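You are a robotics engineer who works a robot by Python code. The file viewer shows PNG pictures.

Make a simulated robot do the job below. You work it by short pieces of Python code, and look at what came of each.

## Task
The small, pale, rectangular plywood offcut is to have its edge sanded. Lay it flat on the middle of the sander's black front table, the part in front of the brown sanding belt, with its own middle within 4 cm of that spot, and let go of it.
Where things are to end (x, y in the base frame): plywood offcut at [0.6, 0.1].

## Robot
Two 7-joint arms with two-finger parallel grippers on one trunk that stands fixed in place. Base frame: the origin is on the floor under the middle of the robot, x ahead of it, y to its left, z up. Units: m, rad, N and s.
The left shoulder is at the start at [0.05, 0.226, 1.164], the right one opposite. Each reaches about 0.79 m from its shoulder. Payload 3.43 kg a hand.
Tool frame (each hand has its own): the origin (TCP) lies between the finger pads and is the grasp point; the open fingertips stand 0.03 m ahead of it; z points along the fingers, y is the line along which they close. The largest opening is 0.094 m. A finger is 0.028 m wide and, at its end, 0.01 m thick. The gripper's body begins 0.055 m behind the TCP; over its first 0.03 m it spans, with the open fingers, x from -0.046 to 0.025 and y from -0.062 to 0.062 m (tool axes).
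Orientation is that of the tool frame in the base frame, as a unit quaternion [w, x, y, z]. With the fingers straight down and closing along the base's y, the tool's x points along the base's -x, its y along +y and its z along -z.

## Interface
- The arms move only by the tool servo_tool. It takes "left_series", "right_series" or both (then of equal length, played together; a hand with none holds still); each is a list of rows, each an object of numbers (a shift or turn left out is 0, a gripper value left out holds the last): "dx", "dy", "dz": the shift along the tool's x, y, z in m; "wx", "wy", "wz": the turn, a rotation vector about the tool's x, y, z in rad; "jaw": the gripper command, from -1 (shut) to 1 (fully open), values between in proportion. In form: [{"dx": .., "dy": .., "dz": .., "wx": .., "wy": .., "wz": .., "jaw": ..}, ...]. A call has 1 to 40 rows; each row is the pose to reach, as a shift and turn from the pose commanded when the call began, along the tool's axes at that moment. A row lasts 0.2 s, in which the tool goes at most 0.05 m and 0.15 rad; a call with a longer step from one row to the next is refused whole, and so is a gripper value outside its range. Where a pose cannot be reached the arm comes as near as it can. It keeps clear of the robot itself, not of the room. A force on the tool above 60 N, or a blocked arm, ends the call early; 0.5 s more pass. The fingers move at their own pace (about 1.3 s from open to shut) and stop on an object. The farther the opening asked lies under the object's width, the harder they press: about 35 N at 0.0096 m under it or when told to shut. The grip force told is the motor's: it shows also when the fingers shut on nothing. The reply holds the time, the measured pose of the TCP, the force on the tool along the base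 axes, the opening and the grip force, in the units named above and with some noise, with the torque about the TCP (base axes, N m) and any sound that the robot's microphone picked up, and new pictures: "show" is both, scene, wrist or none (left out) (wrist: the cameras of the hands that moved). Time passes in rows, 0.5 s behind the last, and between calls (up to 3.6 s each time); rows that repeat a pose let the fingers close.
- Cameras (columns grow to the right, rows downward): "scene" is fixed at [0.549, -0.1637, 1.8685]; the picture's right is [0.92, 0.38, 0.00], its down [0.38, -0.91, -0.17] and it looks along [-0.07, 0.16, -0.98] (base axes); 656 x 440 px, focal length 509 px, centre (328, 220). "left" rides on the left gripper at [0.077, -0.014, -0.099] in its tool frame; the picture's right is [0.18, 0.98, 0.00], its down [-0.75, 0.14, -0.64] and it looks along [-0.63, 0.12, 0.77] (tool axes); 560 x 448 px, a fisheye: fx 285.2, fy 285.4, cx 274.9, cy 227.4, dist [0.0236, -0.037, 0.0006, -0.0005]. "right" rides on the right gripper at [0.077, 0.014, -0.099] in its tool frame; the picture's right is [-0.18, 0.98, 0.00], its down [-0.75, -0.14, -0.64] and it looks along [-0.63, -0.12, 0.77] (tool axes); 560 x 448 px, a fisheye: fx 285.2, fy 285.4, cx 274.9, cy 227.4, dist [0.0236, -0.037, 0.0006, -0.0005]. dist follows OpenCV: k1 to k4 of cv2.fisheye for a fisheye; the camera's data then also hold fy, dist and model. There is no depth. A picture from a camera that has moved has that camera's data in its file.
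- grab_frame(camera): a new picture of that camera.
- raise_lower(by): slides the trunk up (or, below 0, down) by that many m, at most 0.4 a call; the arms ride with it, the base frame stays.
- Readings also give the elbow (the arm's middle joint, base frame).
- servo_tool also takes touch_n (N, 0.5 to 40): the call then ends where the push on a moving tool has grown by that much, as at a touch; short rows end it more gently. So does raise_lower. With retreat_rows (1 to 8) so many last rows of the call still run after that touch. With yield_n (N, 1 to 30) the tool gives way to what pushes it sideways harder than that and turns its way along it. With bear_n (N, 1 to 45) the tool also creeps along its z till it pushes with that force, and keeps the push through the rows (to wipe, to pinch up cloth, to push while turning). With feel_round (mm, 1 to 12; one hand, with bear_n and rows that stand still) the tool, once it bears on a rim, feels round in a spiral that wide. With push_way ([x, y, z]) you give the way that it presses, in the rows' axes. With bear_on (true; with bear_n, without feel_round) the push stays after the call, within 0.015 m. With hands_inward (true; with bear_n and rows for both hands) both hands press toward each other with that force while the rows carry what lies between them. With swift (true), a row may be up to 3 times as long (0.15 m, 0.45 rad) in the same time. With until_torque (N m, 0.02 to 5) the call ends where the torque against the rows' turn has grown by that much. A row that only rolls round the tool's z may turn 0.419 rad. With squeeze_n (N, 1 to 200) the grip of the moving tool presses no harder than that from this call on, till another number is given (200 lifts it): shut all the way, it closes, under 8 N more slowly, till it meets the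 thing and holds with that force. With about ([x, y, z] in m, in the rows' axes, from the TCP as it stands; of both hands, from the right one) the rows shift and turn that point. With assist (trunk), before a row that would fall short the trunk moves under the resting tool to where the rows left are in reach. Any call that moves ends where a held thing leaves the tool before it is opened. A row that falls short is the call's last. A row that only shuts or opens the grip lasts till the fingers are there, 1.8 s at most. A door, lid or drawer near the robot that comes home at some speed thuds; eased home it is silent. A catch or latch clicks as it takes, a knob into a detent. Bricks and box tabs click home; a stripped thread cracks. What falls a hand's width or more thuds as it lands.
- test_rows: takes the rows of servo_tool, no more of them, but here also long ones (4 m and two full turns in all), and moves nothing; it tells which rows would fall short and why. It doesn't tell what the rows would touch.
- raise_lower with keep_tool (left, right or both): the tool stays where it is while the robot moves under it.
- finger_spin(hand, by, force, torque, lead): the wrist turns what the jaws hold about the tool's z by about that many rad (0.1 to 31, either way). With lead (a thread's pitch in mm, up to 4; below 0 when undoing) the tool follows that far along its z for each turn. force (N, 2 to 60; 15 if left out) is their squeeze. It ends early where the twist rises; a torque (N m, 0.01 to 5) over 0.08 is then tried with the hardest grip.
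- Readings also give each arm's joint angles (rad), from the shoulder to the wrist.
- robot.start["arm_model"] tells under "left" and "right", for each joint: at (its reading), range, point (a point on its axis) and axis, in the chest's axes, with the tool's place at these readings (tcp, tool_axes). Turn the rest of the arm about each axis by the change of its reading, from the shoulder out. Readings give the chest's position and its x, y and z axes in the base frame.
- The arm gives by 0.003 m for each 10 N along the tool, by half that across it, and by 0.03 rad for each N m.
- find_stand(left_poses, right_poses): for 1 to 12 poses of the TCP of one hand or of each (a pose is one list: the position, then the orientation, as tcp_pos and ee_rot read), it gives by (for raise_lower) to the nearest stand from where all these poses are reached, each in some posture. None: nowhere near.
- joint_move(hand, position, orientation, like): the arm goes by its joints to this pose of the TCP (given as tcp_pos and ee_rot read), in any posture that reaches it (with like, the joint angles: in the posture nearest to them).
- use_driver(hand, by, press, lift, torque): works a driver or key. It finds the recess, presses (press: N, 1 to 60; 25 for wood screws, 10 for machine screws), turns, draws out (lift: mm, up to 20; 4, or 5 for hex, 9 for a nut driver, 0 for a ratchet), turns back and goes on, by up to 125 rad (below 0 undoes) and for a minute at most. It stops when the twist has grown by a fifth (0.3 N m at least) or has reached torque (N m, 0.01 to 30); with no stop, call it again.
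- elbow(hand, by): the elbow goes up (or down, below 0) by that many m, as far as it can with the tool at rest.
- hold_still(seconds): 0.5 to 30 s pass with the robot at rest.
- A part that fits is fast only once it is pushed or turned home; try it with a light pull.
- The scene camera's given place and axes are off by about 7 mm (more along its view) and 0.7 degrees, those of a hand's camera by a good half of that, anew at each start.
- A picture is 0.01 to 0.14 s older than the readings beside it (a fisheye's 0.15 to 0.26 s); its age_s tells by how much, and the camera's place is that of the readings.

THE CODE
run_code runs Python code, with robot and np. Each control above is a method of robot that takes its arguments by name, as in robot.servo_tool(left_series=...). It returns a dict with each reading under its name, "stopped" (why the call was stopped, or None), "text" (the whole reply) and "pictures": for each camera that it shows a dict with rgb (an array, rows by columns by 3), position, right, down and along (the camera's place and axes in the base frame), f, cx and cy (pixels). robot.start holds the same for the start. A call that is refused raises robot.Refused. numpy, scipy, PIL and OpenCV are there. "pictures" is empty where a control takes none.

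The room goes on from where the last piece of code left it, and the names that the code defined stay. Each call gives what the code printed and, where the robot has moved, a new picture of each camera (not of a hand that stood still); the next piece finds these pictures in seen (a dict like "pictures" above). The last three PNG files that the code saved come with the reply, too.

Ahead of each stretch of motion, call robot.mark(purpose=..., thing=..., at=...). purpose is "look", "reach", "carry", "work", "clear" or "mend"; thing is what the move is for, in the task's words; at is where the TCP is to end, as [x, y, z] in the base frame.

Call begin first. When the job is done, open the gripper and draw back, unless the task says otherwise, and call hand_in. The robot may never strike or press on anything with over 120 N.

Request:
begin()

```text
The code runs in /workdir/runs/start0.
clock: 0.0
left_tcp_pos: [0.2775, 0.0588, 1.2496]
left_ee_rot: [-0.001, 0.0, 1.0, -0.001]
left_contact_force: [-1.3, 0.3, 0.3]
left_ft_torque: [0.01, 0.04, 0.0]
left_width: 0.0938
left_finger_force: 0.1
left_joint angles: [2.039, 0.372, -1.089, 1.841, -0.911, 2.009, -1.407]
left_elbow: [0.3037, 0.3171, 1.3033]
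right_tcp_pos: [0.3397, -0.2274, 1.275]
right_ee_rot: [0.0, 0.0, 1.0, -0.001]
right_contact_force: [-0.5, 0.6, 0.5]
right_ft_torque: [0.0, -0.03, 0.01]
right_width: 0.0941
right_finger_force: 0.1
right_joint angles: [-0.325, 2.395, 0.956, 1.728, -0.707, 1.803, -2.34]
right_elbow: [0.1371, -0.4194, 1.3835]
trunk travel left (down, up): [-0.192, 0.075]
chest position: [0.0012, 0.0002, 1.1639]
chest axes: [[1.0, -0.0002, 0.0], [0.0002, 1.0, 0.0], [0.0, 0.0, 1.0]]
at 0 s; pictures: scene, right, left
```

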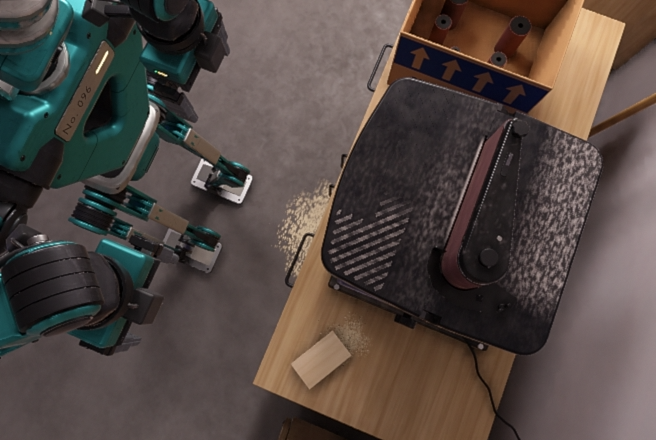

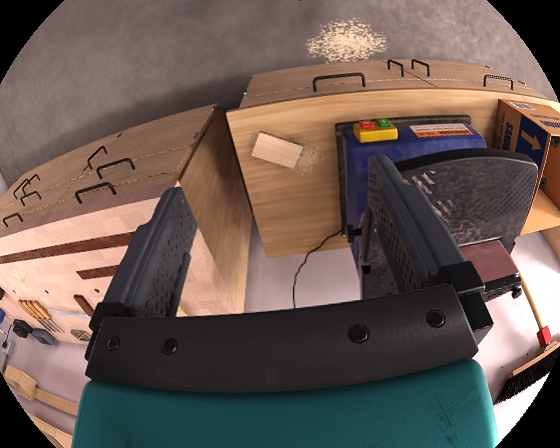

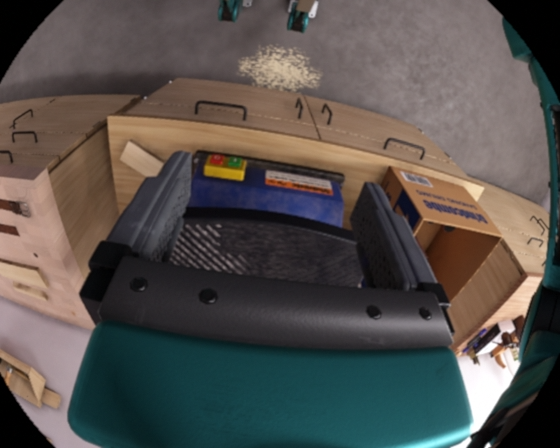

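```python
import cv2
from PIL import Image
S=robot.start
print(S.keys())
for k,p in S['pictures'].items():
    print(k,{a:(b if a!='rgb' else b.shape) for a,b in p.items()})
print(S['arm_model'])
def crop(p,box,s,name):
    im=Image.fromarray(p['rgb']).crop(box); im=im.resize((im.width*s,im.height*s),Image.BICUBIC); im.save(name)
crop(S['pictures']['scene'],(200,0,656,440),3,'a.png')
crop(S['pictures']['scene'],(270,310,380,410),8,'b.png')
crop(S['pictures']['right'],(230,110,330,190),10,'c.png')
```

```text
dict_keys(['stopped', 'text', 'clock', 'left_tcp_pos', 'left_ee_rot', 'left_contact_force', 'left_ft_torque', 'left_width', 'left_finger_force', 'left_joint angles', 'left_elbow', 'right_tcp_pos', 'right_ee_rot', 'right_contact_force', 'right_ft_torque', 'right_width', 'right_finger_force', 'right_joint angles', 'right_elbow', 'trunk travel left (down, up)', 'chest position', 'chest axes', 'pictures', 'arm_model'])
scene {'position': array([ 0.549 , -0.1637,  1.8685]), 'right': array([0.9231, 0.3846, 0.    ]), 'down': array([ 0.3788, -0.9091, -0.1732]), 'along': array([-0.0666,  0.1599, -0.9849]), 'f': 509.2, 'cx': 328.0, 'cy': 220.0, 'age_s': 0.132, 'rgb': (440, 656, 3)}
right {'position': array([ 0.2626, -0.2109,  1.3759]), 'right': array([1.849e-01, 9.827e-01, 2.000e-04]), 'down': array([ 0.754 , -0.142 ,  0.6413]), 'along': array([ 0.6303, -0.1185, -0.7672]), 'f': 285.2, 'cx': 274.9, 'cy': 227.4, 'fy': 285.4, 'dist': array([ 0.0236, -0.037 ,  0.0006, -0.0005]), 'model': 'fisheye', 'age_s': 0.174, 'rgb': (448, 560, 3)}
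left {'position': array([0.1998, 0.0449, 1.3493]), 'right': array([-1.843e-01,  9.829e-01, -8.000e-04]), 'down': array([0.753 , 0.1417, 0.6426]), 'along': array([ 0.6318,  0.1178, -0.7662]), 'f': 285.2, 'cx': 274.9, 'cy': 227.4, 'fy': 285.4, 'dist': array([ 0.0236, -0.037 ,  0.0006, -0.0005]), 'model': 'fisheye', 'age_s': 0.182, 'rgb': (448, 560, 3)}
{'left': {'at': [2.03837, 0.37158, -1.08874, 1.84167, -0.91159, 2.00975, -1.40691], 'range': [[-1.15192, 2.96706], [-0.40143, 2.56563], [-2.56563, 2.56563], [0.03491, 2.51327], [-2.86234, 2.86234], [-2.00713, 2.00713], [-3.00197, 3.00197]], 'point': [[0.05, 0.1612, 0.0], [0.05, 0.2256, 0.0], [0.1258, 0.2587, 0.0383], [0.3042, 0.3194, 0.1388], [0.3068, 0.238, 0.1899], [0.2774, 0.0595, 0.2751], [0.2774, 0.0595, 0.2201]], 'axis': [[0.0, -1.0, 0.0], [-0.4508, 0.0, 0.8926], [-0.8317, -0.363, -0.42], [0.5496, -0.4319, -0.7151], [0.1473, 0.8927, -0.426], [0.9867, -0.1627, 0.0002], [0.0, 0.0012, 1.0]], 'slides': [False, False, False, False, False, False, False], 'tcp': [0.2774, 0.0593, 0.0851], 'tool_axes': [[-1.0, -0.0005, 0.0], [-0.0005, 1.0, -0.0012], [0.0, -0.0012, -1.0]]}, 'right': {'at': [-0.32393, 2.39372, 0.95679, 1.72753, -0.70668, 1.80327, -2.34049], 'range': [[-1.15192, 2.96706], [-0.40143, 2.56563], [-2.56563, 2.56563], [0.03491, 2.51327], [-2.86234, 2.86234], [-2.00713, 2.00713], [-3.00197, 3.00197]], 'point': [[0.05, -0.1612, 0.0], [0.05, -0.2256, 0.0], [0.0713, -0.2876, 0.0633], [0.1354, -0.4202, 0.218], [0.206, -0.3661, 0.2545], [0.3415, -0.2266, 0.3007], [0.3415, -0.2266, 0.2457]], 'axis': [[0.0, -1.0, 0.0], [-0.948, 0.0, 0.3183], [0.2334, -0.6801, 0.695], [-0.6501, 0.4224, 0.6316], [0.6778, 0.6981, 0.2308], [-0.7174, 0.6966, -0.0002], [0.0004, 0.0001, -1.0]], 'slides': [False, False, False, False, False, False, False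], 'tcp': [0.3416, -0.2265, 0.1107], 'tool_axes': [[-1.0, 0.0009, -0.0004], [0.0009, 1.0, 0.0001], [0.0004, 0.0001, -1.0]]}}
at 0 s; pictures: a.png, b.png, c.png
```

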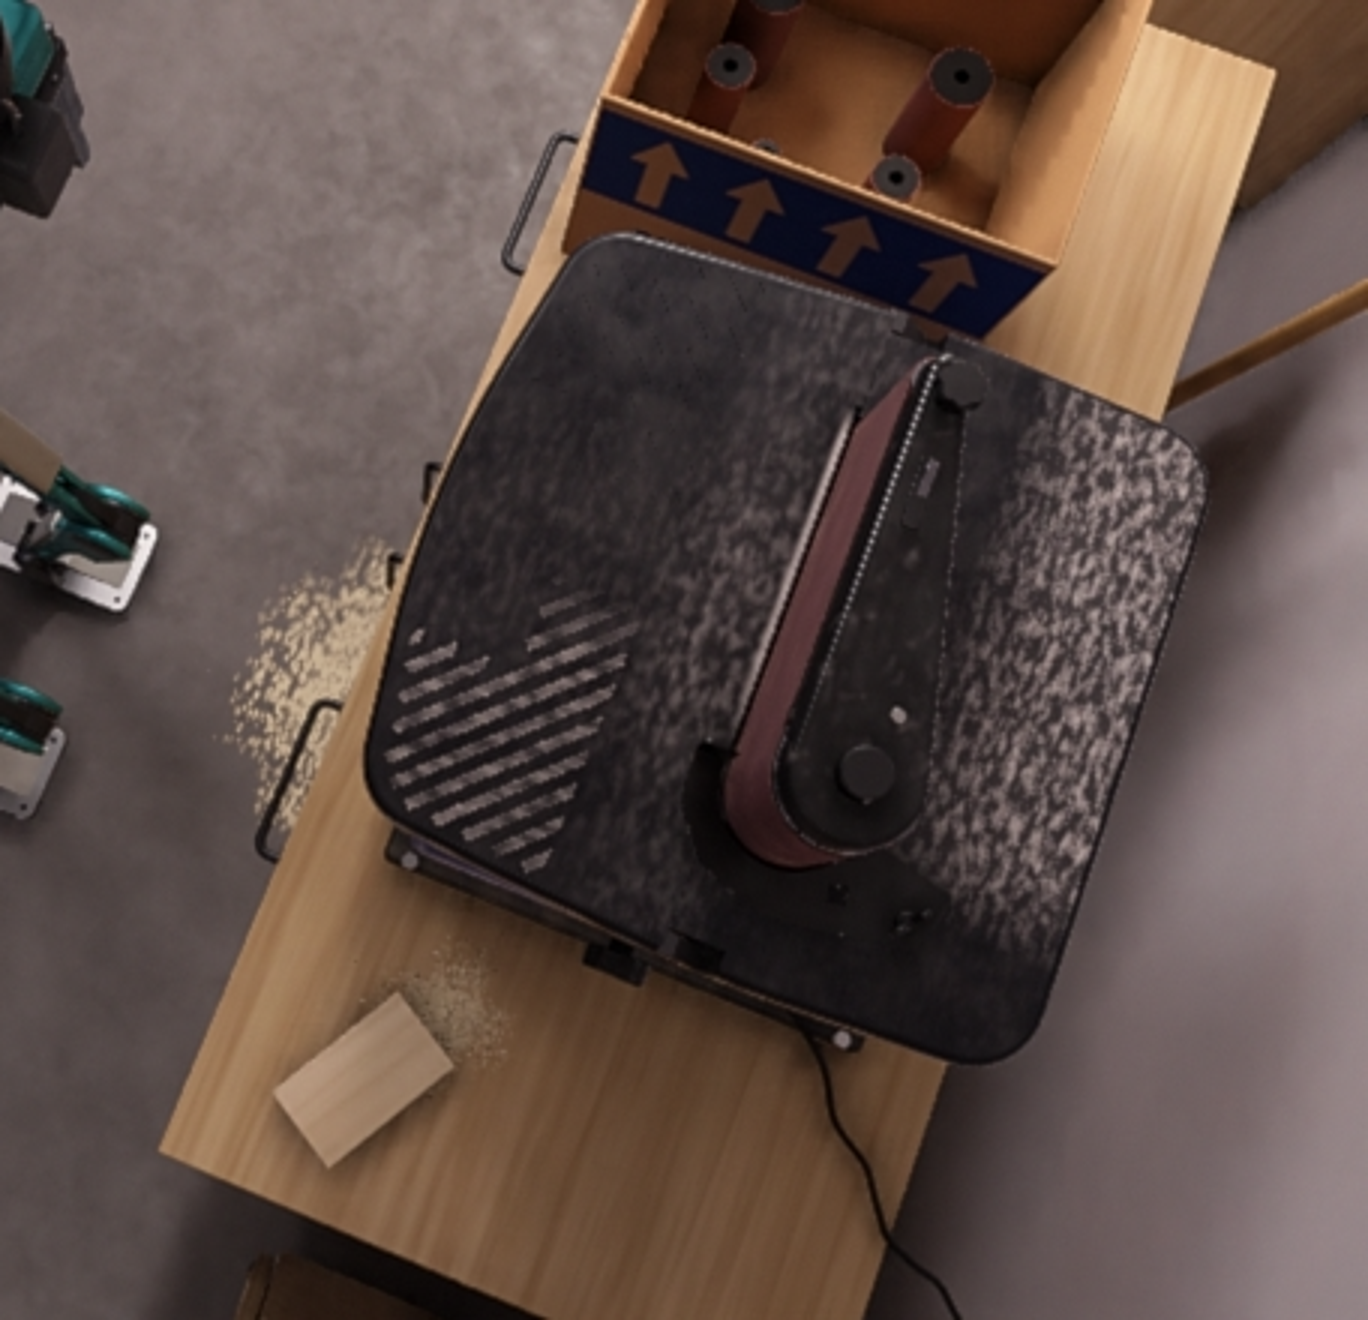

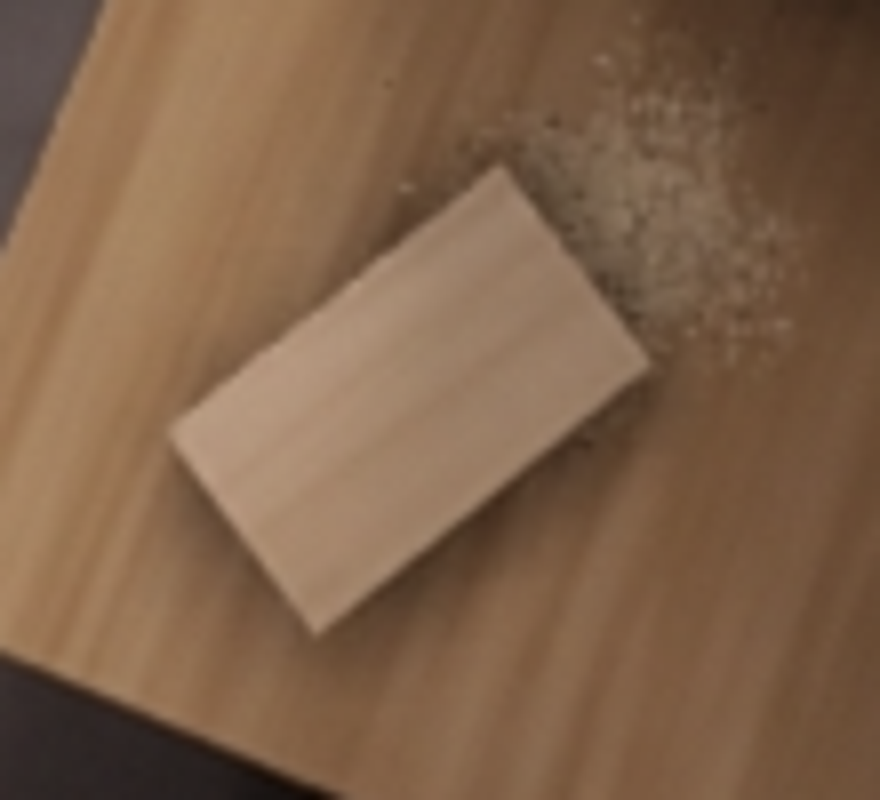

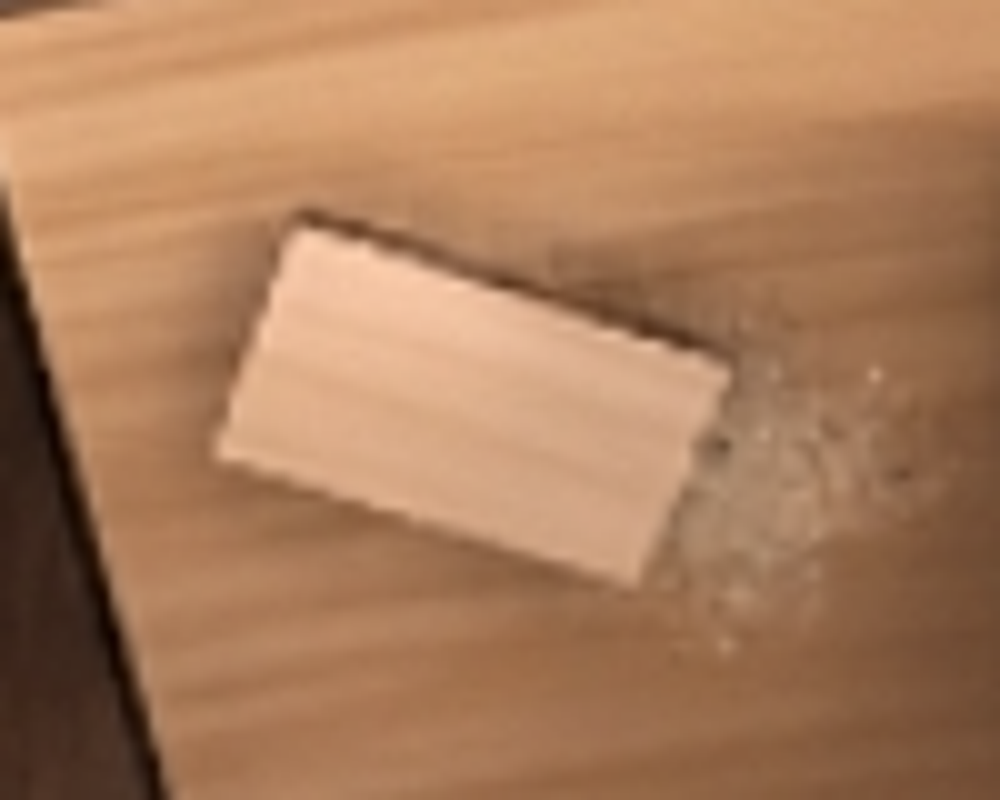

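```python
def ray(p,u,v):
    if p.get('model')=='fisheye':
        xd=(u-p['cx'])/p['f']; yd=(v-p['cy'])/p['fy']; td=np.hypot(xd,yd); t=td; k=p['dist']
        for _ in range(20):
            t-= (t*(1+k[0]*t**2+k[1]*t**4+k[2]*t**6+k[3]*t**8)-td)/(1+3*k[0]*t**2+5*k[1]*t**4+7*k[2]*t**6+9*k[3]*t**8)
        d=np.sin(t)*(xd*p['right']+yd*p['down'])/td+np.cos(t)*p['along']
    else:
        d=(u-p['cx'])/p['f']*p['right']+(v-p['cy'])/p['f']*p['down']+p['along']
    return np.array(p['position']),d/np.linalg.norm(d)
def proj(p,X):
    d=np.array(X)-p['position']; x,y,z=d@p['right'],d@p['down'],d@p['along']
    if p.get('model')=='fisheye':
        r=np.hypot(x,y); t=np.arctan2(r,z);k=p['dist']; td=t*(1+k[0]*t**2+k[1]*t**4+k[2]*t**6+k[3]*t**8)
        return np.array([p['cx']+p['f']*td*x/r,p['cy']+p['fy']*td*y/r])
    return np.array([p['cx']+p['f']*x/z,p['cy']+p['f']*y/z])
def tri(*rs):
    A=sum(np.eye(3)-np.outer(d,d) for o,d in rs); b=sum((np.eye(3)-np.outer(d,d))@o for o,d in rs)
    X=np.linalg.solve(A,b); return X,[round(float(np.linalg.norm(np.cross(X-o,d))),4) for o,d in rs]
def onz(r,z): o,d=r; return o+d*(z-o[2])/d[2]
np.set_printoptions(precision=4,suppress=True)
P=S['pictures']
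sc=[(270+u/8-.5,310+v/8-.5) for u,v in [(168,432),(500,163),(651,364),(316,637)]]
rc=[(230+u/10-.5,110+v/10-.5) for u,v in [(298,224),(733,368),(638,587),(213,457)]]
C=[]
for a,b in zip(sc,rc):
    X,e=tri(ray(P['scene'],*a),ray(P['right'],*b)); print(X,e); C.append(X)
C=np.array(C); print(C.mean(0),[np.linalg.norm(C[i]-C[(i+1)%4]) for i in range(4)])
print('bench corner',tri(ray(P['scene'],200+160/3,1150/3),ray(P['right'],227,111),ray(P['left'],108,116)))
crop(P['right'],(320,90,560,330),5,'a.png')
crop(P['left'],(90,100,400,320),4,'b.png')
```

```text
[ 0.5169 -0.3037  0.6731] [0.0041, 0.0041]
[ 0.5745 -0.1986  0.682 ] [0.0037, 0.0037]
[ 0.6354 -0.2334  0.6813] [0.0038, 0.0038]
[ 0.5776 -0.3395  0.6748] [0.0033, 0.0033]
[ 0.5761 -0.2688  0.6778] [np.float64(0.12020179026146323), np.float64(0.07015131777715027), np.float64(0.12099438136295383), np.float64(0.07045200533779485)]
bench corner (array([ 0.4569, -0.376 ,  0.6524]), [0.0077, 0.0086, 0.01])
at 0 s; pictures: a.png, b.png
```

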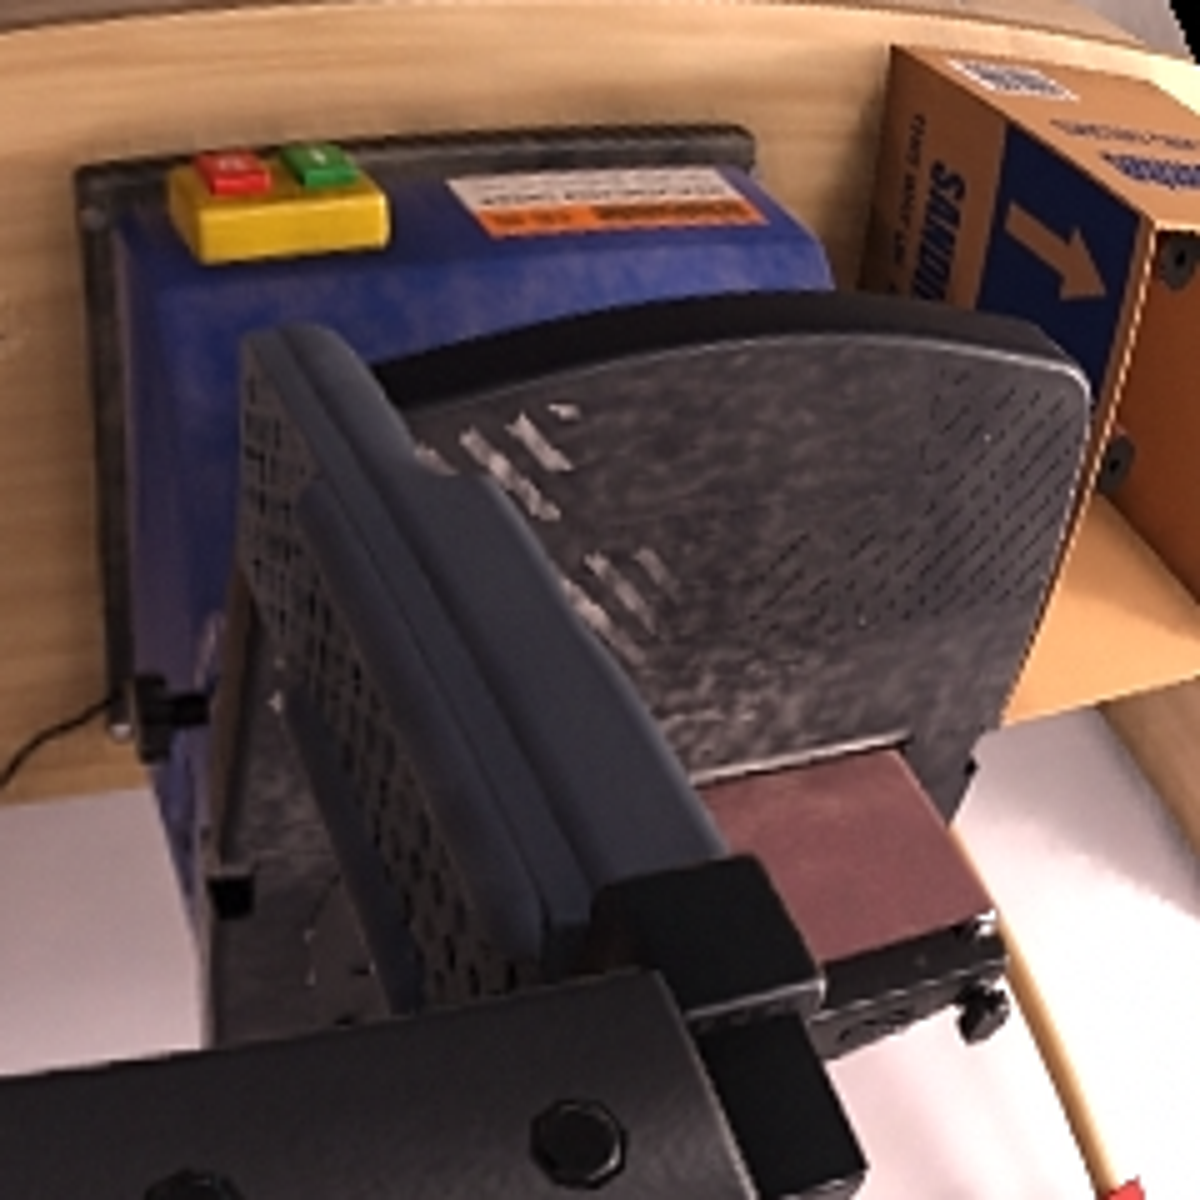

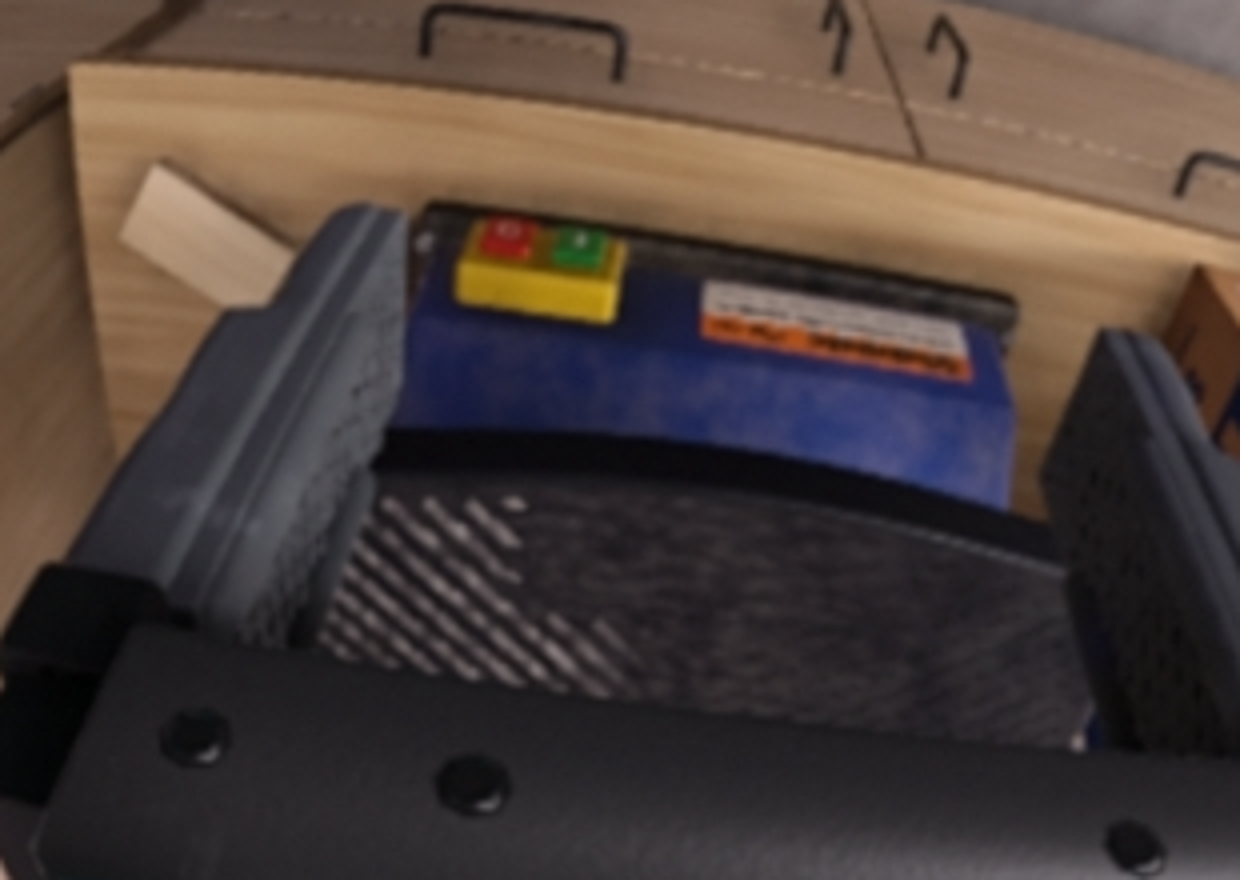

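```python
s3=lambda u,v: ray(P['scene'],200+u/3-.5,v/3-.5)
r5=lambda u,v: ray(P['right'],320+u/5-.5,90+v/5-.5)
l4=lambda u,v: ray(P['left'],90+u/4-.5,100+v/4-.5)
print('mark',tri(s3(417,636),r5(565,411),l4(514,503)), tri(r5(565,411),l4(514,503)))
print('mark2',tri(s3(543,611),r5(642,550),l4(600,622)))
print('belt foot',tri(s3(858,408),r5(905,745)))
print('belt top',tri(s3(937,360),r5(992,915)))
print('knob',tri(s3(962,383),r5(985,1018)))
print('screw',tri(s3(410,860),r5(93,217),l4(425,240)))
print('screw2',tri(s3(842,1039),r5(120,732)))
print('side knob',tri(s3(615,967),r5(150,718)))
print('A',tri(ray(P['right'],*rc[0]),l4(157,163)),tri(ray(P['right'],*rc[0]),l4(157,163),ray(P['scene'],*sc[0])))
print('D',tri(ray(P['right'],*rc[3]),l4(120,236)),tri(ray(P['right'],*rc[3]),l4(120,236),ray(P['scene'],*sc[3])))
print('next bench corner',tri(ray(P['right'],177,180),ray(P['left'],48,168)))
for z in (0.98,1.0):
  print(z)
  for uv in [(366,770),(390,815),(660,955),(980,1062),(620,236),(440,500),(1205,470),(740,745),(858,408)]:
    print(uv,onz(s3(*uv),z))
  print(proj(P['scene'],[.6,.1,z]))
crop(P['right'],(0,80,300,400),4,'a.png')
```

```text
mark (array([0.5017, 0.0041, 0.999 ]), [0.0057, 0.0025, 0.0036]) (array([0.5036, 0.0076, 0.9972]), [0.0006, 0.0006])
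mark2 (array([0.5633, 0.0458, 0.9993]), [0.0055, 0.0027, 0.0035])
belt foot (array([0.6893, 0.2226, 1.009 ]), [0.0, 0.0])
belt top (array([0.7035, 0.223 , 1.1012]), [0.0008, 0.0008])
knob (array([0.7103, 0.1947, 1.1439]), [0.0007, 0.0007])
screw (array([ 0.5473, -0.1021,  0.6956]), [0.0059, 0.003, 0.0059])
screw2 (array([ 0.8927, -0.1056,  0.7016]), [0.0011, 0.0011])
side knob (array([ 0.6865, -0.1275,  0.9166]), [0.0027, 0.0027])
A (array([ 0.5209, -0.2981,  0.6754]), [0.0049, 0.0049]) (array([ 0.5195, -0.3012,  0.6761]), [0.004, 0.0074, 0.0068])
D (array([ 0.5841, -0.3359,  0.6704]), [0.0044, 0.0044]) (array([ 0.5803, -0.3371,  0.6755]), [0.0029, 0.0072, 0.0063])
next bench corner (array([ 0.548 , -0.4984,  0.8093]), [0.0063, 0.0063])
0.98
(366, 770) [ 0.5031 -0.0831  0.98  ]
(390, 815) [ 0.5261 -0.1019  0.98  ]
(660, 955) [ 0.6991 -0.1163  0.98  ]
(980, 1062) [ 0.887  -0.1023  0.98  ]
(620, 236) [0.5202 0.2842 0.98  ]
(440, 500) [0.4812 0.0842 0.98  ]
(1205, 470) [0.9006 0.2793 0.98  ]
(740, 745) [0.6994 0.0145 0.98  ]
(858, 408) [0.694  0.2356 0.98  ]
[410.7428 182.9335]
1.0
(366, 770) [ 0.5042 -0.0849  1.    ]
(390, 815) [ 0.5266 -0.1033  1.    ]
(660, 955) [ 0.6958 -0.1173  1.    ]
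(980, 1062) [ 0.8794 -0.1037  1.    ]
(620, 236) [0.5208 0.2741 1.    ]
(440, 500) [0.4828 0.0787 1.    ]
(1205, 470) [0.8927 0.2693 1.    ]
(740, 745) [0.696  0.0105 1.    ]
(858, 408) [0.6908 0.2266 1.    ]
[412.5656 180.1442]
at 0 s; pictures: a.png
```

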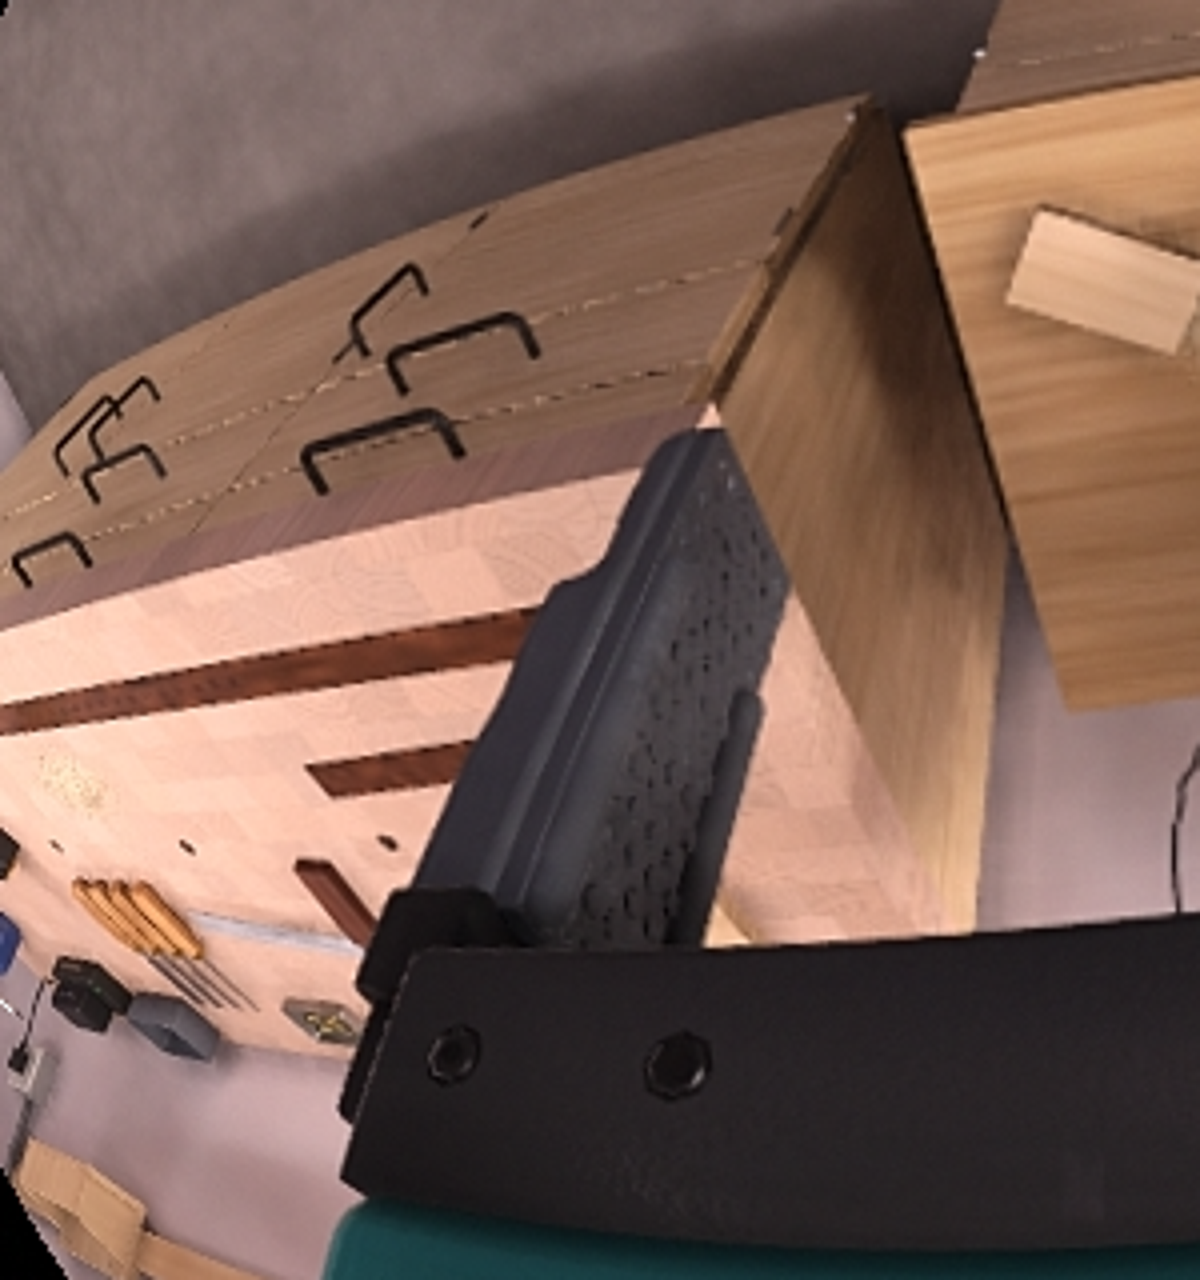

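```python
from scipy.spatial.transform import Rotation as R, Slerp
def q2R(q): return R.from_quat([q[1],q[2],q[3],q[0]])
def R2q(r): q=r.as_quat(); return [float(q[3]),float(q[0]),float(q[1]),float(q[2])]
R0=R.from_matrix(np.diag([-1.,1,-1]))
def ori(yaw,tilt): return R.from_euler('z',yaw,degrees=True)*R.from_euler('y',-tilt,degrees=True)*R0
print(ori(61.3,25).as_matrix())
def row(p0,r0,p,r,jaw=None):
    d=r0.inv().apply(np.array(p)-p0); w=(r0.inv()*r).as_rotvec()
    o=dict(zip(['dx','dy','dz','wx','wy','wz'],map(float,[*d,*w])))
    if jaw is not None: o['jaw']=float(jaw)
    return o
p0=np.array(S['right_tcp_pos']); r0=q2R(S['right_ee_rot'])
for tilt in (0,15,20,25,30):
    g=[.572,-.277,.69]+R2q(ori(61.3,tilt)); pl=[.592,.095,1.035]+R2q(ori(31,tilt)); pl2=[.592,.095,1.08]+R2q(ori(31,tilt))
    print(tilt,[robot.find_stand(right_poses=x)['text'] for x in ([g],[pl,pl2],[g,pl,pl2])])
rows=[row(p0,r0,[.545,-.32,.82],ori(61.3,25)),row(p0,r0,[.572,-.277,.69],ori(61.3,25)),row(p0,r0,[.55,-.27,1.08],ori(55,25)),row(p0,r0,[.592,.095,1.08],ori(31,25)),row(p0,r0,[.592,.095,1.035],ori(31,25))]
print(robot.test_rows(right_series=rows))
```

```text
[[-0.4352 -0.8771  0.203 ]
 [-0.795   0.4802  0.3707]
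 [-0.4226 -0.     -0.9063]]
0 ['by: -0.1', 'by: None', 'by: None']
15 ['by: -0.1', 'by: None', 'by: None']
20 ['by: -0.1', 'by: None', 'by: None']
25 ['by: -0.1', 'by: 0.0', 'by: None']
30 ['by: -0.1', 'by: 0.0', 'by: -0.1']
{'stopped': None, 'text': 'right hand would fall short: row 1, 2, 3, 4, 5 (row 1: joint 1, 7 at its end (1 is at the shoulder); short by 0.22 m and 0.506 rad; another posture of the arm reaches the last pose; with assist the robot looks for a place from which the rows are in reach)', 'right hand would fall short': 'row 1, 2, 3, 4, 5 (row 1: joint 1, 7 at its end (1 is at the shoulder); short by 0.22 m and 0.506 rad; another posture of the arm reaches the last pose; with assist the robot looks for a place from which the rows are in reach)', 'pictures': {}}
at 0 s; pictures: scene
```

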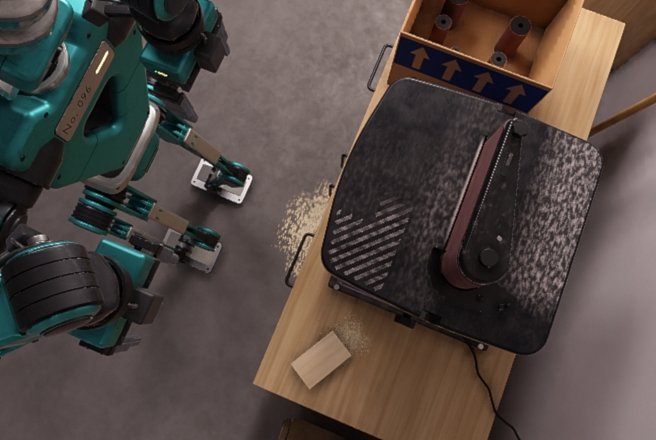

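```python
from scipy.optimize import least_squares
M=S['arm_model']['right']; at=np.array(M['at']); rng=np.array(M['range']); pts=np.array(M['point']); axs=np.array(M['axis']); axs/=np.linalg.norm(axs,axis=1)[:,None]
TA=R.from_matrix(np.array(M['tool_axes']).T).as_matrix()
def rot(a,t):
    K=np.array([[0,-a[2],a[1]],[a[2],0,-a[0]],[-a[1],a[0],0]]); return np.eye(3)+np.sin(t)*K+(1-np.cos(t))*K@K
def fk(q,cz=1.164):
    Rm=np.eye(3); t=np.array([0,0,cz]); J=[]
    for i in range(7):
        J.append(Rm@pts[i]+t); Ri=rot(axs[i],q[i]-at[i]); t=t+Rm@(pts[i]-Ri@pts[i]); Rm=Rm@Ri
    return Rm@np.array(M['tcp'])+t,Rm@TA,np.array(J)
def ik(p,r,q0,cz,w=1e-3):
    Rt=r.as_matrix()
    def f(q):
        a,b,_=fk(q,cz); return np.r_[a-p,0.2*R.from_matrix(Rt.T@b).as_rotvec(),w*(q-q0)]
    s=least_squares(f,np.clip(q0,rng[:,0]+.051,rng[:,1]-.051),bounds=(rng[:,0]+.05,rng[:,1]-.05)); return s.x,np.linalg.norm(s.fun[:6])
rs=np.random.RandomState(0)
for name,p,r,cz in [('pre',[.545,-.32,.85],ori(61.3,28),1.084),('pick',[.572,-.277,.69],ori(61.3,28),1.084),('place',[.592,.095,1.035],ori(31,28),1.084),('pickflip',[.572,-.277,.69],ori(61.3-180,-28),1.084),('placeflip',[.592,.095,1.035],ori(31-180,-28),1.084)]:
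    print(name); out=[]
    for i in range(14):
        q,e=ik(np.array(p),r,rs.uniform(rng[:,0],rng[:,1]) if i else at,cz,1e-4)
        if e<.002: out.append((q,fk(q,cz)[2][3]))
    for q,e in sorted(out,key=lambda x:x[1][2]): print('  ',q.round(2),e.round(3))
```

```text
pre
   [ 0.78  0.77 -0.45  1.37  1.29 -1.57 -0.84] [ 0.22  -0.432  0.938]
   [ 1.16 -0.26  1.17  1.37  2.49  1.96  1.22] [ 0.327 -0.166  0.972]
   [ 1.37 -0.31  1.49  1.37 -0.96 -1.8  -2.08] [ 0.34  -0.153  1.027]
   [ 1.53 -0.3   1.73  1.37  1.98  1.67  0.99] [ 0.346 -0.154  1.069]
   [ 1.63  1.02 -1.88  1.37 -1.1   0.98  2.25] [ 0.226 -0.474  1.089]
   [ 1.96  0.88 -2.45  1.37 -0.68  0.79  2.05] [ 0.243 -0.452  1.147]
pick
   [ 0.65  0.13  0.27  0.99  0.42 -1.54 -1.36] [ 0.247 -0.27   0.856]
   [ 0.63  0.3  -0.05  0.99  0.73 -1.44 -1.21] [ 0.237 -0.314  0.861]
   [ 0.69  0.5  -0.48  0.99  1.1  -1.27 -1.07] [ 0.236 -0.364  0.887]
   [ 0.88 -0.18  1.04  0.98  2.81  1.56  1.39] [ 0.29  -0.189  0.9  ]
   [ 1.3  -0.21  1.94  0.98  2.05  1.28  1.06] [ 0.338 -0.18   0.997]
   [ 1.35 -0.19  2.03  0.98  1.97  1.23  1.04] [ 0.342 -0.185  1.008]
   [ 1.47 -0.11  2.34  0.99 -1.44 -1.09 -2.15] [ 0.351 -0.207  1.039]
   [ 1.48  0.61 -2.37  0.99 -0.42  0.61  1.79] [ 0.305 -0.388  1.046]
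place
   [ 1.41 -0.27 -0.66  0.92 -2.53  1.68 -2.88] [ 0.339 -0.133  1.054]
   [ 1.51 -0.17 -0.93  0.92  0.9  -1.58  0.37] [ 0.347 -0.159  1.079]
   [ 1.59 -0.12 -1.11  0.92  1.09 -1.5   0.42] [ 0.349 -0.171  1.1  ]
   [ 1.61 -0.11 -1.13  0.92  1.12 -1.49  0.43] [ 0.349 -0.173  1.103]
   [ 1.88 -0.07 -1.69  0.92 -1.46  1.21 -2.67] [ 0.338 -0.184  1.174]
   [ 2.03 -0.11 -2.01  0.92  2.03 -1.05  0.42] [ 0.322 -0.173  1.21 ]
   [ 2.05 -0.12 -2.04  0.92  2.07 -1.04  0.42] [ 0.32  -0.171  1.214]
   [ 2.21 -0.25 -2.43  0.92  2.59 -0.88  0.24] [ 0.293 -0.139  1.246]
pickflip
   [ 0.63  0.24  0.06  0.99 -2.52  1.48 -1.26] [ 0.24  -0.299  0.858]
   [ 0.68  0.04  0.44  0.99  0.25 -1.57  1.7 ] [ 0.255 -0.248  0.86 ]
   [ 0.88 -0.18  1.03  0.99 -0.32 -1.56  1.39] [ 0.289 -0.189  0.9  ]
   [ 0.78  0.61 -0.79  0.99  1.34 -1.14  2.12] [ 0.241 -0.388  0.912]
   [ 1.22  0.72 -1.75  0.99 -1.08  0.78 -1.08] [ 0.275 -0.411  0.997]
   [ 1.42 -0.15  2.2   0.99 -1.31 -1.15  1.01] [ 0.347 -0.195  1.026]
   [ 1.45  0.63 -2.27  0.99  2.6  -0.63  1.85] [ 0.3   -0.393  1.039]
placeflip
   [ 1.36 -0.35 -0.48  0.92 -2.75  1.73  0.17] [ 0.33  -0.113  1.042]
   [ 1.52 -0.17 -0.94  0.92  0.91 -1.58 -2.77] [ 0.347 -0.159  1.081]
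   [ 1.63 -0.11 -1.18  0.92 -1.97  1.47  0.44] [ 0.349 -0.175  1.109]
   [ 1.95 -0.09 -1.84  0.92 -1.3   1.13  0.46] [ 0.331 -0.18   1.192]
at 0 s; pictures: none, as the robot has not moved
```

```python
TILT=28
def G(yaw,t=TILT): return ori(yaw-180,-t)
boxes={'sander':([.48,-.14,.66],[.92,.3,1.005]),'belt':([.69,-.03,1.0],[.8,.24,1.16]),'bench':([.45,-.385,0],[.95,.9,.67]),'bench2':([.52,-1.8,0],[1.2,-.47,.86])}
def clear(q,cz):
    p,Rm,J=fk(q,cz); L=[J[3]+(J[5]-J[3])*s for s in np.linspace(0,1,5)]+[J[5]+(p-J[5])*s for s in (.3,.6,1,1.15)]+[p+Rm@[.077,.014,-.099]]
    return {k:round(float(min(np.linalg.norm(np.maximum(0,np.maximum(np.array(a)-x,x-np.array(b)))) for x in L)),3) for k,(a,b) in boxes.items()}
for tgt,cz in [([.53,-.31,.93],1.164),([.52,-.32,1.0],1.164),([.48,-.32,1.08],1.164)]:
  tgt=np.array(tgt)
  for seed in ([1.63,1.02,-1.88,1.37,-1.1,0.98,-0.89],[1.2,1.0,-1.2,1.37,-1.5,1.25,-.8],[2,.9,-2.4,1.37,-.7,.8,-1.1]):
    q,e=ik(tgt,G(61.3),np.array(seed),cz)
    path=[at+(q-at)*s for s in np.linspace(0,1,21)]
    T=np.array([fk(x,cz)[0] for x in path]); u=(tgt-T[0])/np.linalg.norm(tgt-T[0])
    dev=np.linalg.norm(np.cross(T-T[0],u),axis=1)
    cl=[clear(x,cz) for x in path]
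    print(tgt,q.round(2),round(e,4),'dev',dev.max().round(3),'mid',T[10].round(3),'minz',T[:,2].min().round(3),{k:min(c[k] for c in cl) for k in boxes})
print(robot.find_stand(right_poses=[[.572,-.277,.69]+R2q(G(61.3)),[.592,.095,1.035]+R2q(G(31)),[.592,.095,1.07]+R2q(G(31))])['text'])
```

```text
[ 0.53 -0.31  0.93] [ 1.65  1.05 -1.9   1.47 -1.14  0.96 -0.83] 0.0 dev 0.21 mid [ 0.399 -0.47   1.111] minz 0.93 {'sander': 0.158, 'belt': 0.301, 'bench': 0.235, 'bench2': 0.146}
[ 0.53 -0.31  0.93] [ 1.15  1.05 -1.19  1.47 -1.45  1.2  -0.75] 0.0 dev 0.217 mid [ 0.396 -0.479  1.134] minz 0.93 {'sander': 0.158, 'belt': 0.301, 'bench': 0.235, 'bench2': 0.127}
[ 0.53 -0.31  0.93] [ 2.    0.91 -2.47  1.47 -0.74  0.75 -1.02] 0.0 dev 0.188 mid [ 0.412 -0.431  1.085] minz 0.929 {'sander': 0.128, 'belt': 0.301, 'bench': 0.235, 'bench2': 0.175}
[ 0.52 -0.32  1.  ] [ 1.78  1.12 -1.85  1.52 -1.14  1.12 -0.77] 0.0 dev 0.203 mid [ 0.382 -0.466  1.141] minz 1.0 {'sander': 0.168, 'belt': 0.315, 'bench': 0.305, 'bench2': 0.184}
[ 0.52 -0.32  1.  ] [ 1.27  1.1  -1.14  1.52 -1.4   1.34 -0.7 ] 0.0 dev 0.205 mid [ 0.38  -0.471  1.162] minz 1.0 {'sander': 0.168, 'belt': 0.315, 'bench': 0.305, 'bench2': 0.171}
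[ 0.52 -0.32  1.  ] [ 2.2   0.97 -2.49  1.52 -0.77  0.91 -0.95] 0.0 dev 0.185 mid [ 0.398 -0.431  1.113] minz 0.996 {'sander': 0.138, 'belt': 0.308, 'bench': 0.302, 'bench2': 0.198}
[ 0.48 -0.32  1.08] [ 1.94  1.22 -1.77  1.66 -1.14  1.31 -0.65] 0.0 dev 0.192 mid [ 0.353 -0.455  1.176] minz 1.08 {'sander': 0.175, 'belt': 0.338, 'bench': 0.385, 'bench2': 0.247}
[ 0.48 -0.32  1.08] [ 1.39  1.19 -1.07  1.66 -1.33  1.5  -0.58] 0.0 dev 0.185 mid [ 0.355 -0.45   1.192] minz 1.08 {'sander': 0.175, 'belt': 0.338, 'bench': 0.385, 'bench2': 0.242}
[ 0.48 -0.32  1.08] [ 2.47  1.08 -2.5   1.66 -0.86  1.09 -0.8 ] 0.0 dev 0.181 mid [ 0.37  -0.428  1.147] minz 1.075 {'sander': 0.152, 'belt': 0.334, 'bench': 0.382, 'bench2': 0.255}
by: -0.1
at 0 s; pictures: scene
```

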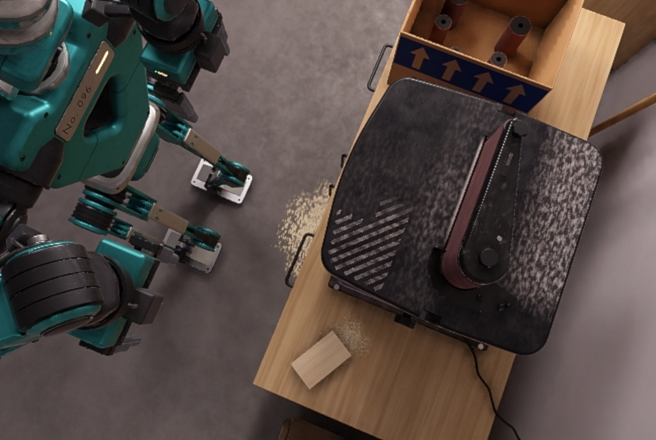

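```python
robot.mark(purpose='reach',thing='plywood offcut',at=[.574,-.274,.70])
r=robot.joint_move(hand='right',position=[.53,-.31,.93],orientation=R2q(G(61.3)),like=[2.0,.91,-2.47,1.47,-.74,.75,-1.02])
print(r['text'])
V1=robot.grab_frame(camera='right')['pictures']['right']
if not r['stopped']:
    r=robot.raise_lower(by=-0.08); print(r['text'])
Image.fromarray(V1['rgb']).save('a.png')
```

```text
clock: 6.0
left_tcp_pos: [0.2776, 0.0589, 1.2497]
left_ee_rot: [-0.001, 0.0, 1.0, -0.001]
left_contact_force: [-0.1, 0.4, 1.0]
left_ft_torque: [-0.01, 0.01, 0.0]
left_width: 0.0938
left_finger_force: 0.3
left_joint angles: [2.047, 0.374, -1.096, 1.838, -0.906, 2.005, -1.414]
left_elbow: [0.3067, 0.3205, 1.305]
right_tcp_pos: [0.5296, -0.309, 0.93]
right_ee_rot: [-0.122, 0.835, 0.495, 0.21]
right_contact_force: [-0.7, 0.2, 0.3]
right_ft_torque: [-0.04, 0.02, 0.01]
right_width: 0.0941
right_finger_force: 0.0
right_joint angles: [1.984, 0.93, -2.431, 1.47, -0.784, 0.766, -1.0]
right_elbow: [0.2313, -0.4618, 1.2267]
trunk travel left (down, up): [-0.192, 0.075]
chest position: [0.0014, -0.0001, 1.1626]
chest axes: [[1.0, 0.0, 0.0], [0.0, 1.0, 0.0], [0.0, 0.0, 1.0]]
clock: 7.5
left_tcp_pos: [0.2763, 0.059, 1.1689]
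left_ee_rot: [-0.001, 0.0, 1.0, -0.001]
left_contact_force: [-0.5, 0.6, -0.1]
left_ft_torque: [-0.02, -0.01, 0.01]
left_width: 0.0938
left_finger_force: 0.1
left_joint angles: [2.04, 0.372, -1.089, 1.841, -0.911, 2.011, -1.408]
left_elbow: [0.3045, 0.3185, 1.2246]
right_tcp_pos: [0.5298, -0.3085, 0.8507]
right_ee_rot: [-0.123, 0.834, 0.495, 0.209]
right_contact_force: [0.1, -0.2, -0.2]
right_ft_torque: [0.04, 0.01, -0.04]
right_width: 0.0941
right_finger_force: 0.1
right_joint angles: [1.974, 0.937, -2.414, 1.471, -0.799, 0.771, -0.991]
right_elbow: [0.2312, -0.4618, 1.1453]
trunk travel left (down, up): [-0.112, 0.155]
chest position: [0.0004, 0.0003, 1.0838]
chest axes: [[1.0, 0.0, 0.0001], [0.0, 1.0, -0.0001], [-0.0001, 0.0001, 1.0]]
at 8 s; pictures: scene, right, left, a.png
```

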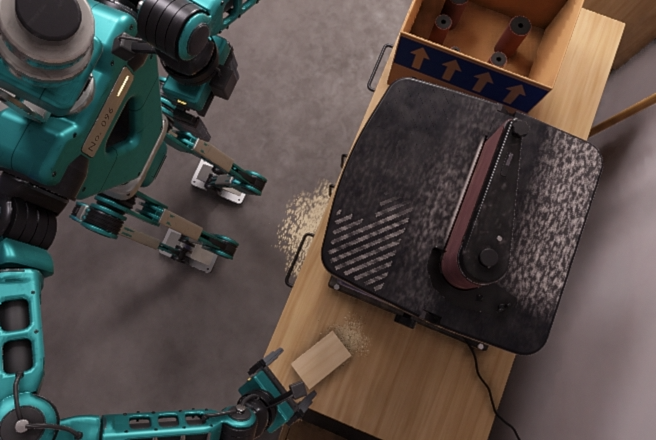

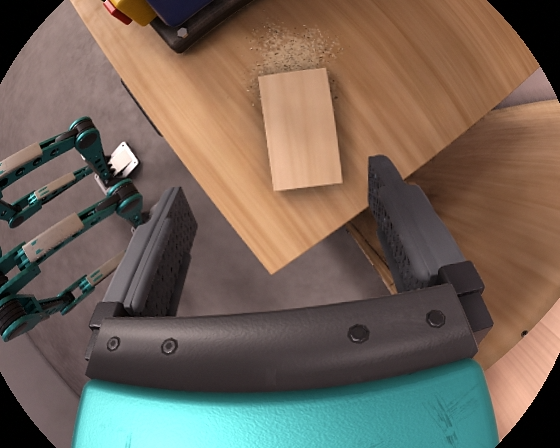

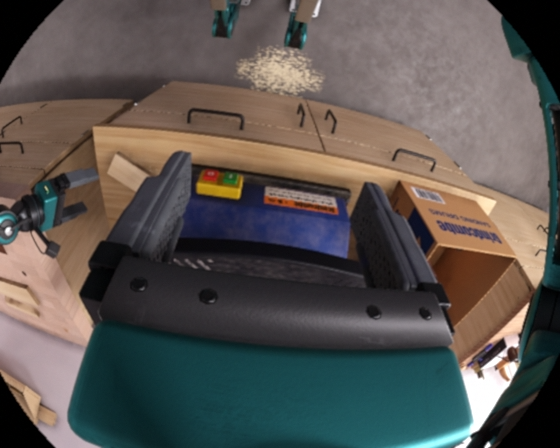

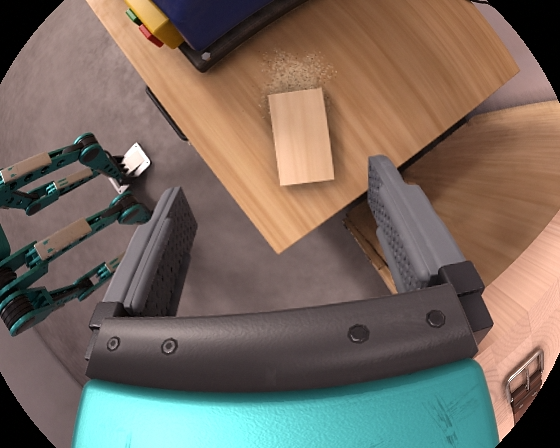

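```python
V2=seen['right']; print({a:b for a,b in V2.items() if a!='rgb'}); print({a:b for a,b in V1.items() if a!='rgb'})
crop(V1,(250,70,350,200),8,'a.png'); crop(V2,(245,55,355,205),8,'b.png'); crop(seen['left'],(90,135,165,205),12,'c.png')
L2=seen['left']
```

```text
{'position': array([ 0.5515, -0.2979,  0.9753]), 'right': array([ 0.7842, -0.615 , -0.0832]), 'down': array([-0.5891, -0.7799,  0.2116]), 'along': array([-0.195 , -0.1169, -0.9738]), 'f': 285.2, 'cx': 274.9, 'cy': 227.4, 'fy': 285.4, 'dist': array([ 0.0236, -0.037 ,  0.0006, -0.0005]), 'model': 'fisheye', 'age_s': 0.191}
{'position': array([ 0.5517, -0.2976,  1.0552]), 'right': array([ 0.7842, -0.6149, -0.0821]), 'down': array([-0.5893, -0.7797,  0.2115]), 'along': array([-0.194 , -0.1175, -0.9739]), 'f': 285.2, 'cx': 274.9, 'cy': 227.4, 'fy': 285.4, 'dist': array([ 0.0236, -0.037 ,  0.0006, -0.0005]), 'model': 'fisheye', 'age_s': 0.188}
at 8 s; pictures: a.png, b.png, c.png
```

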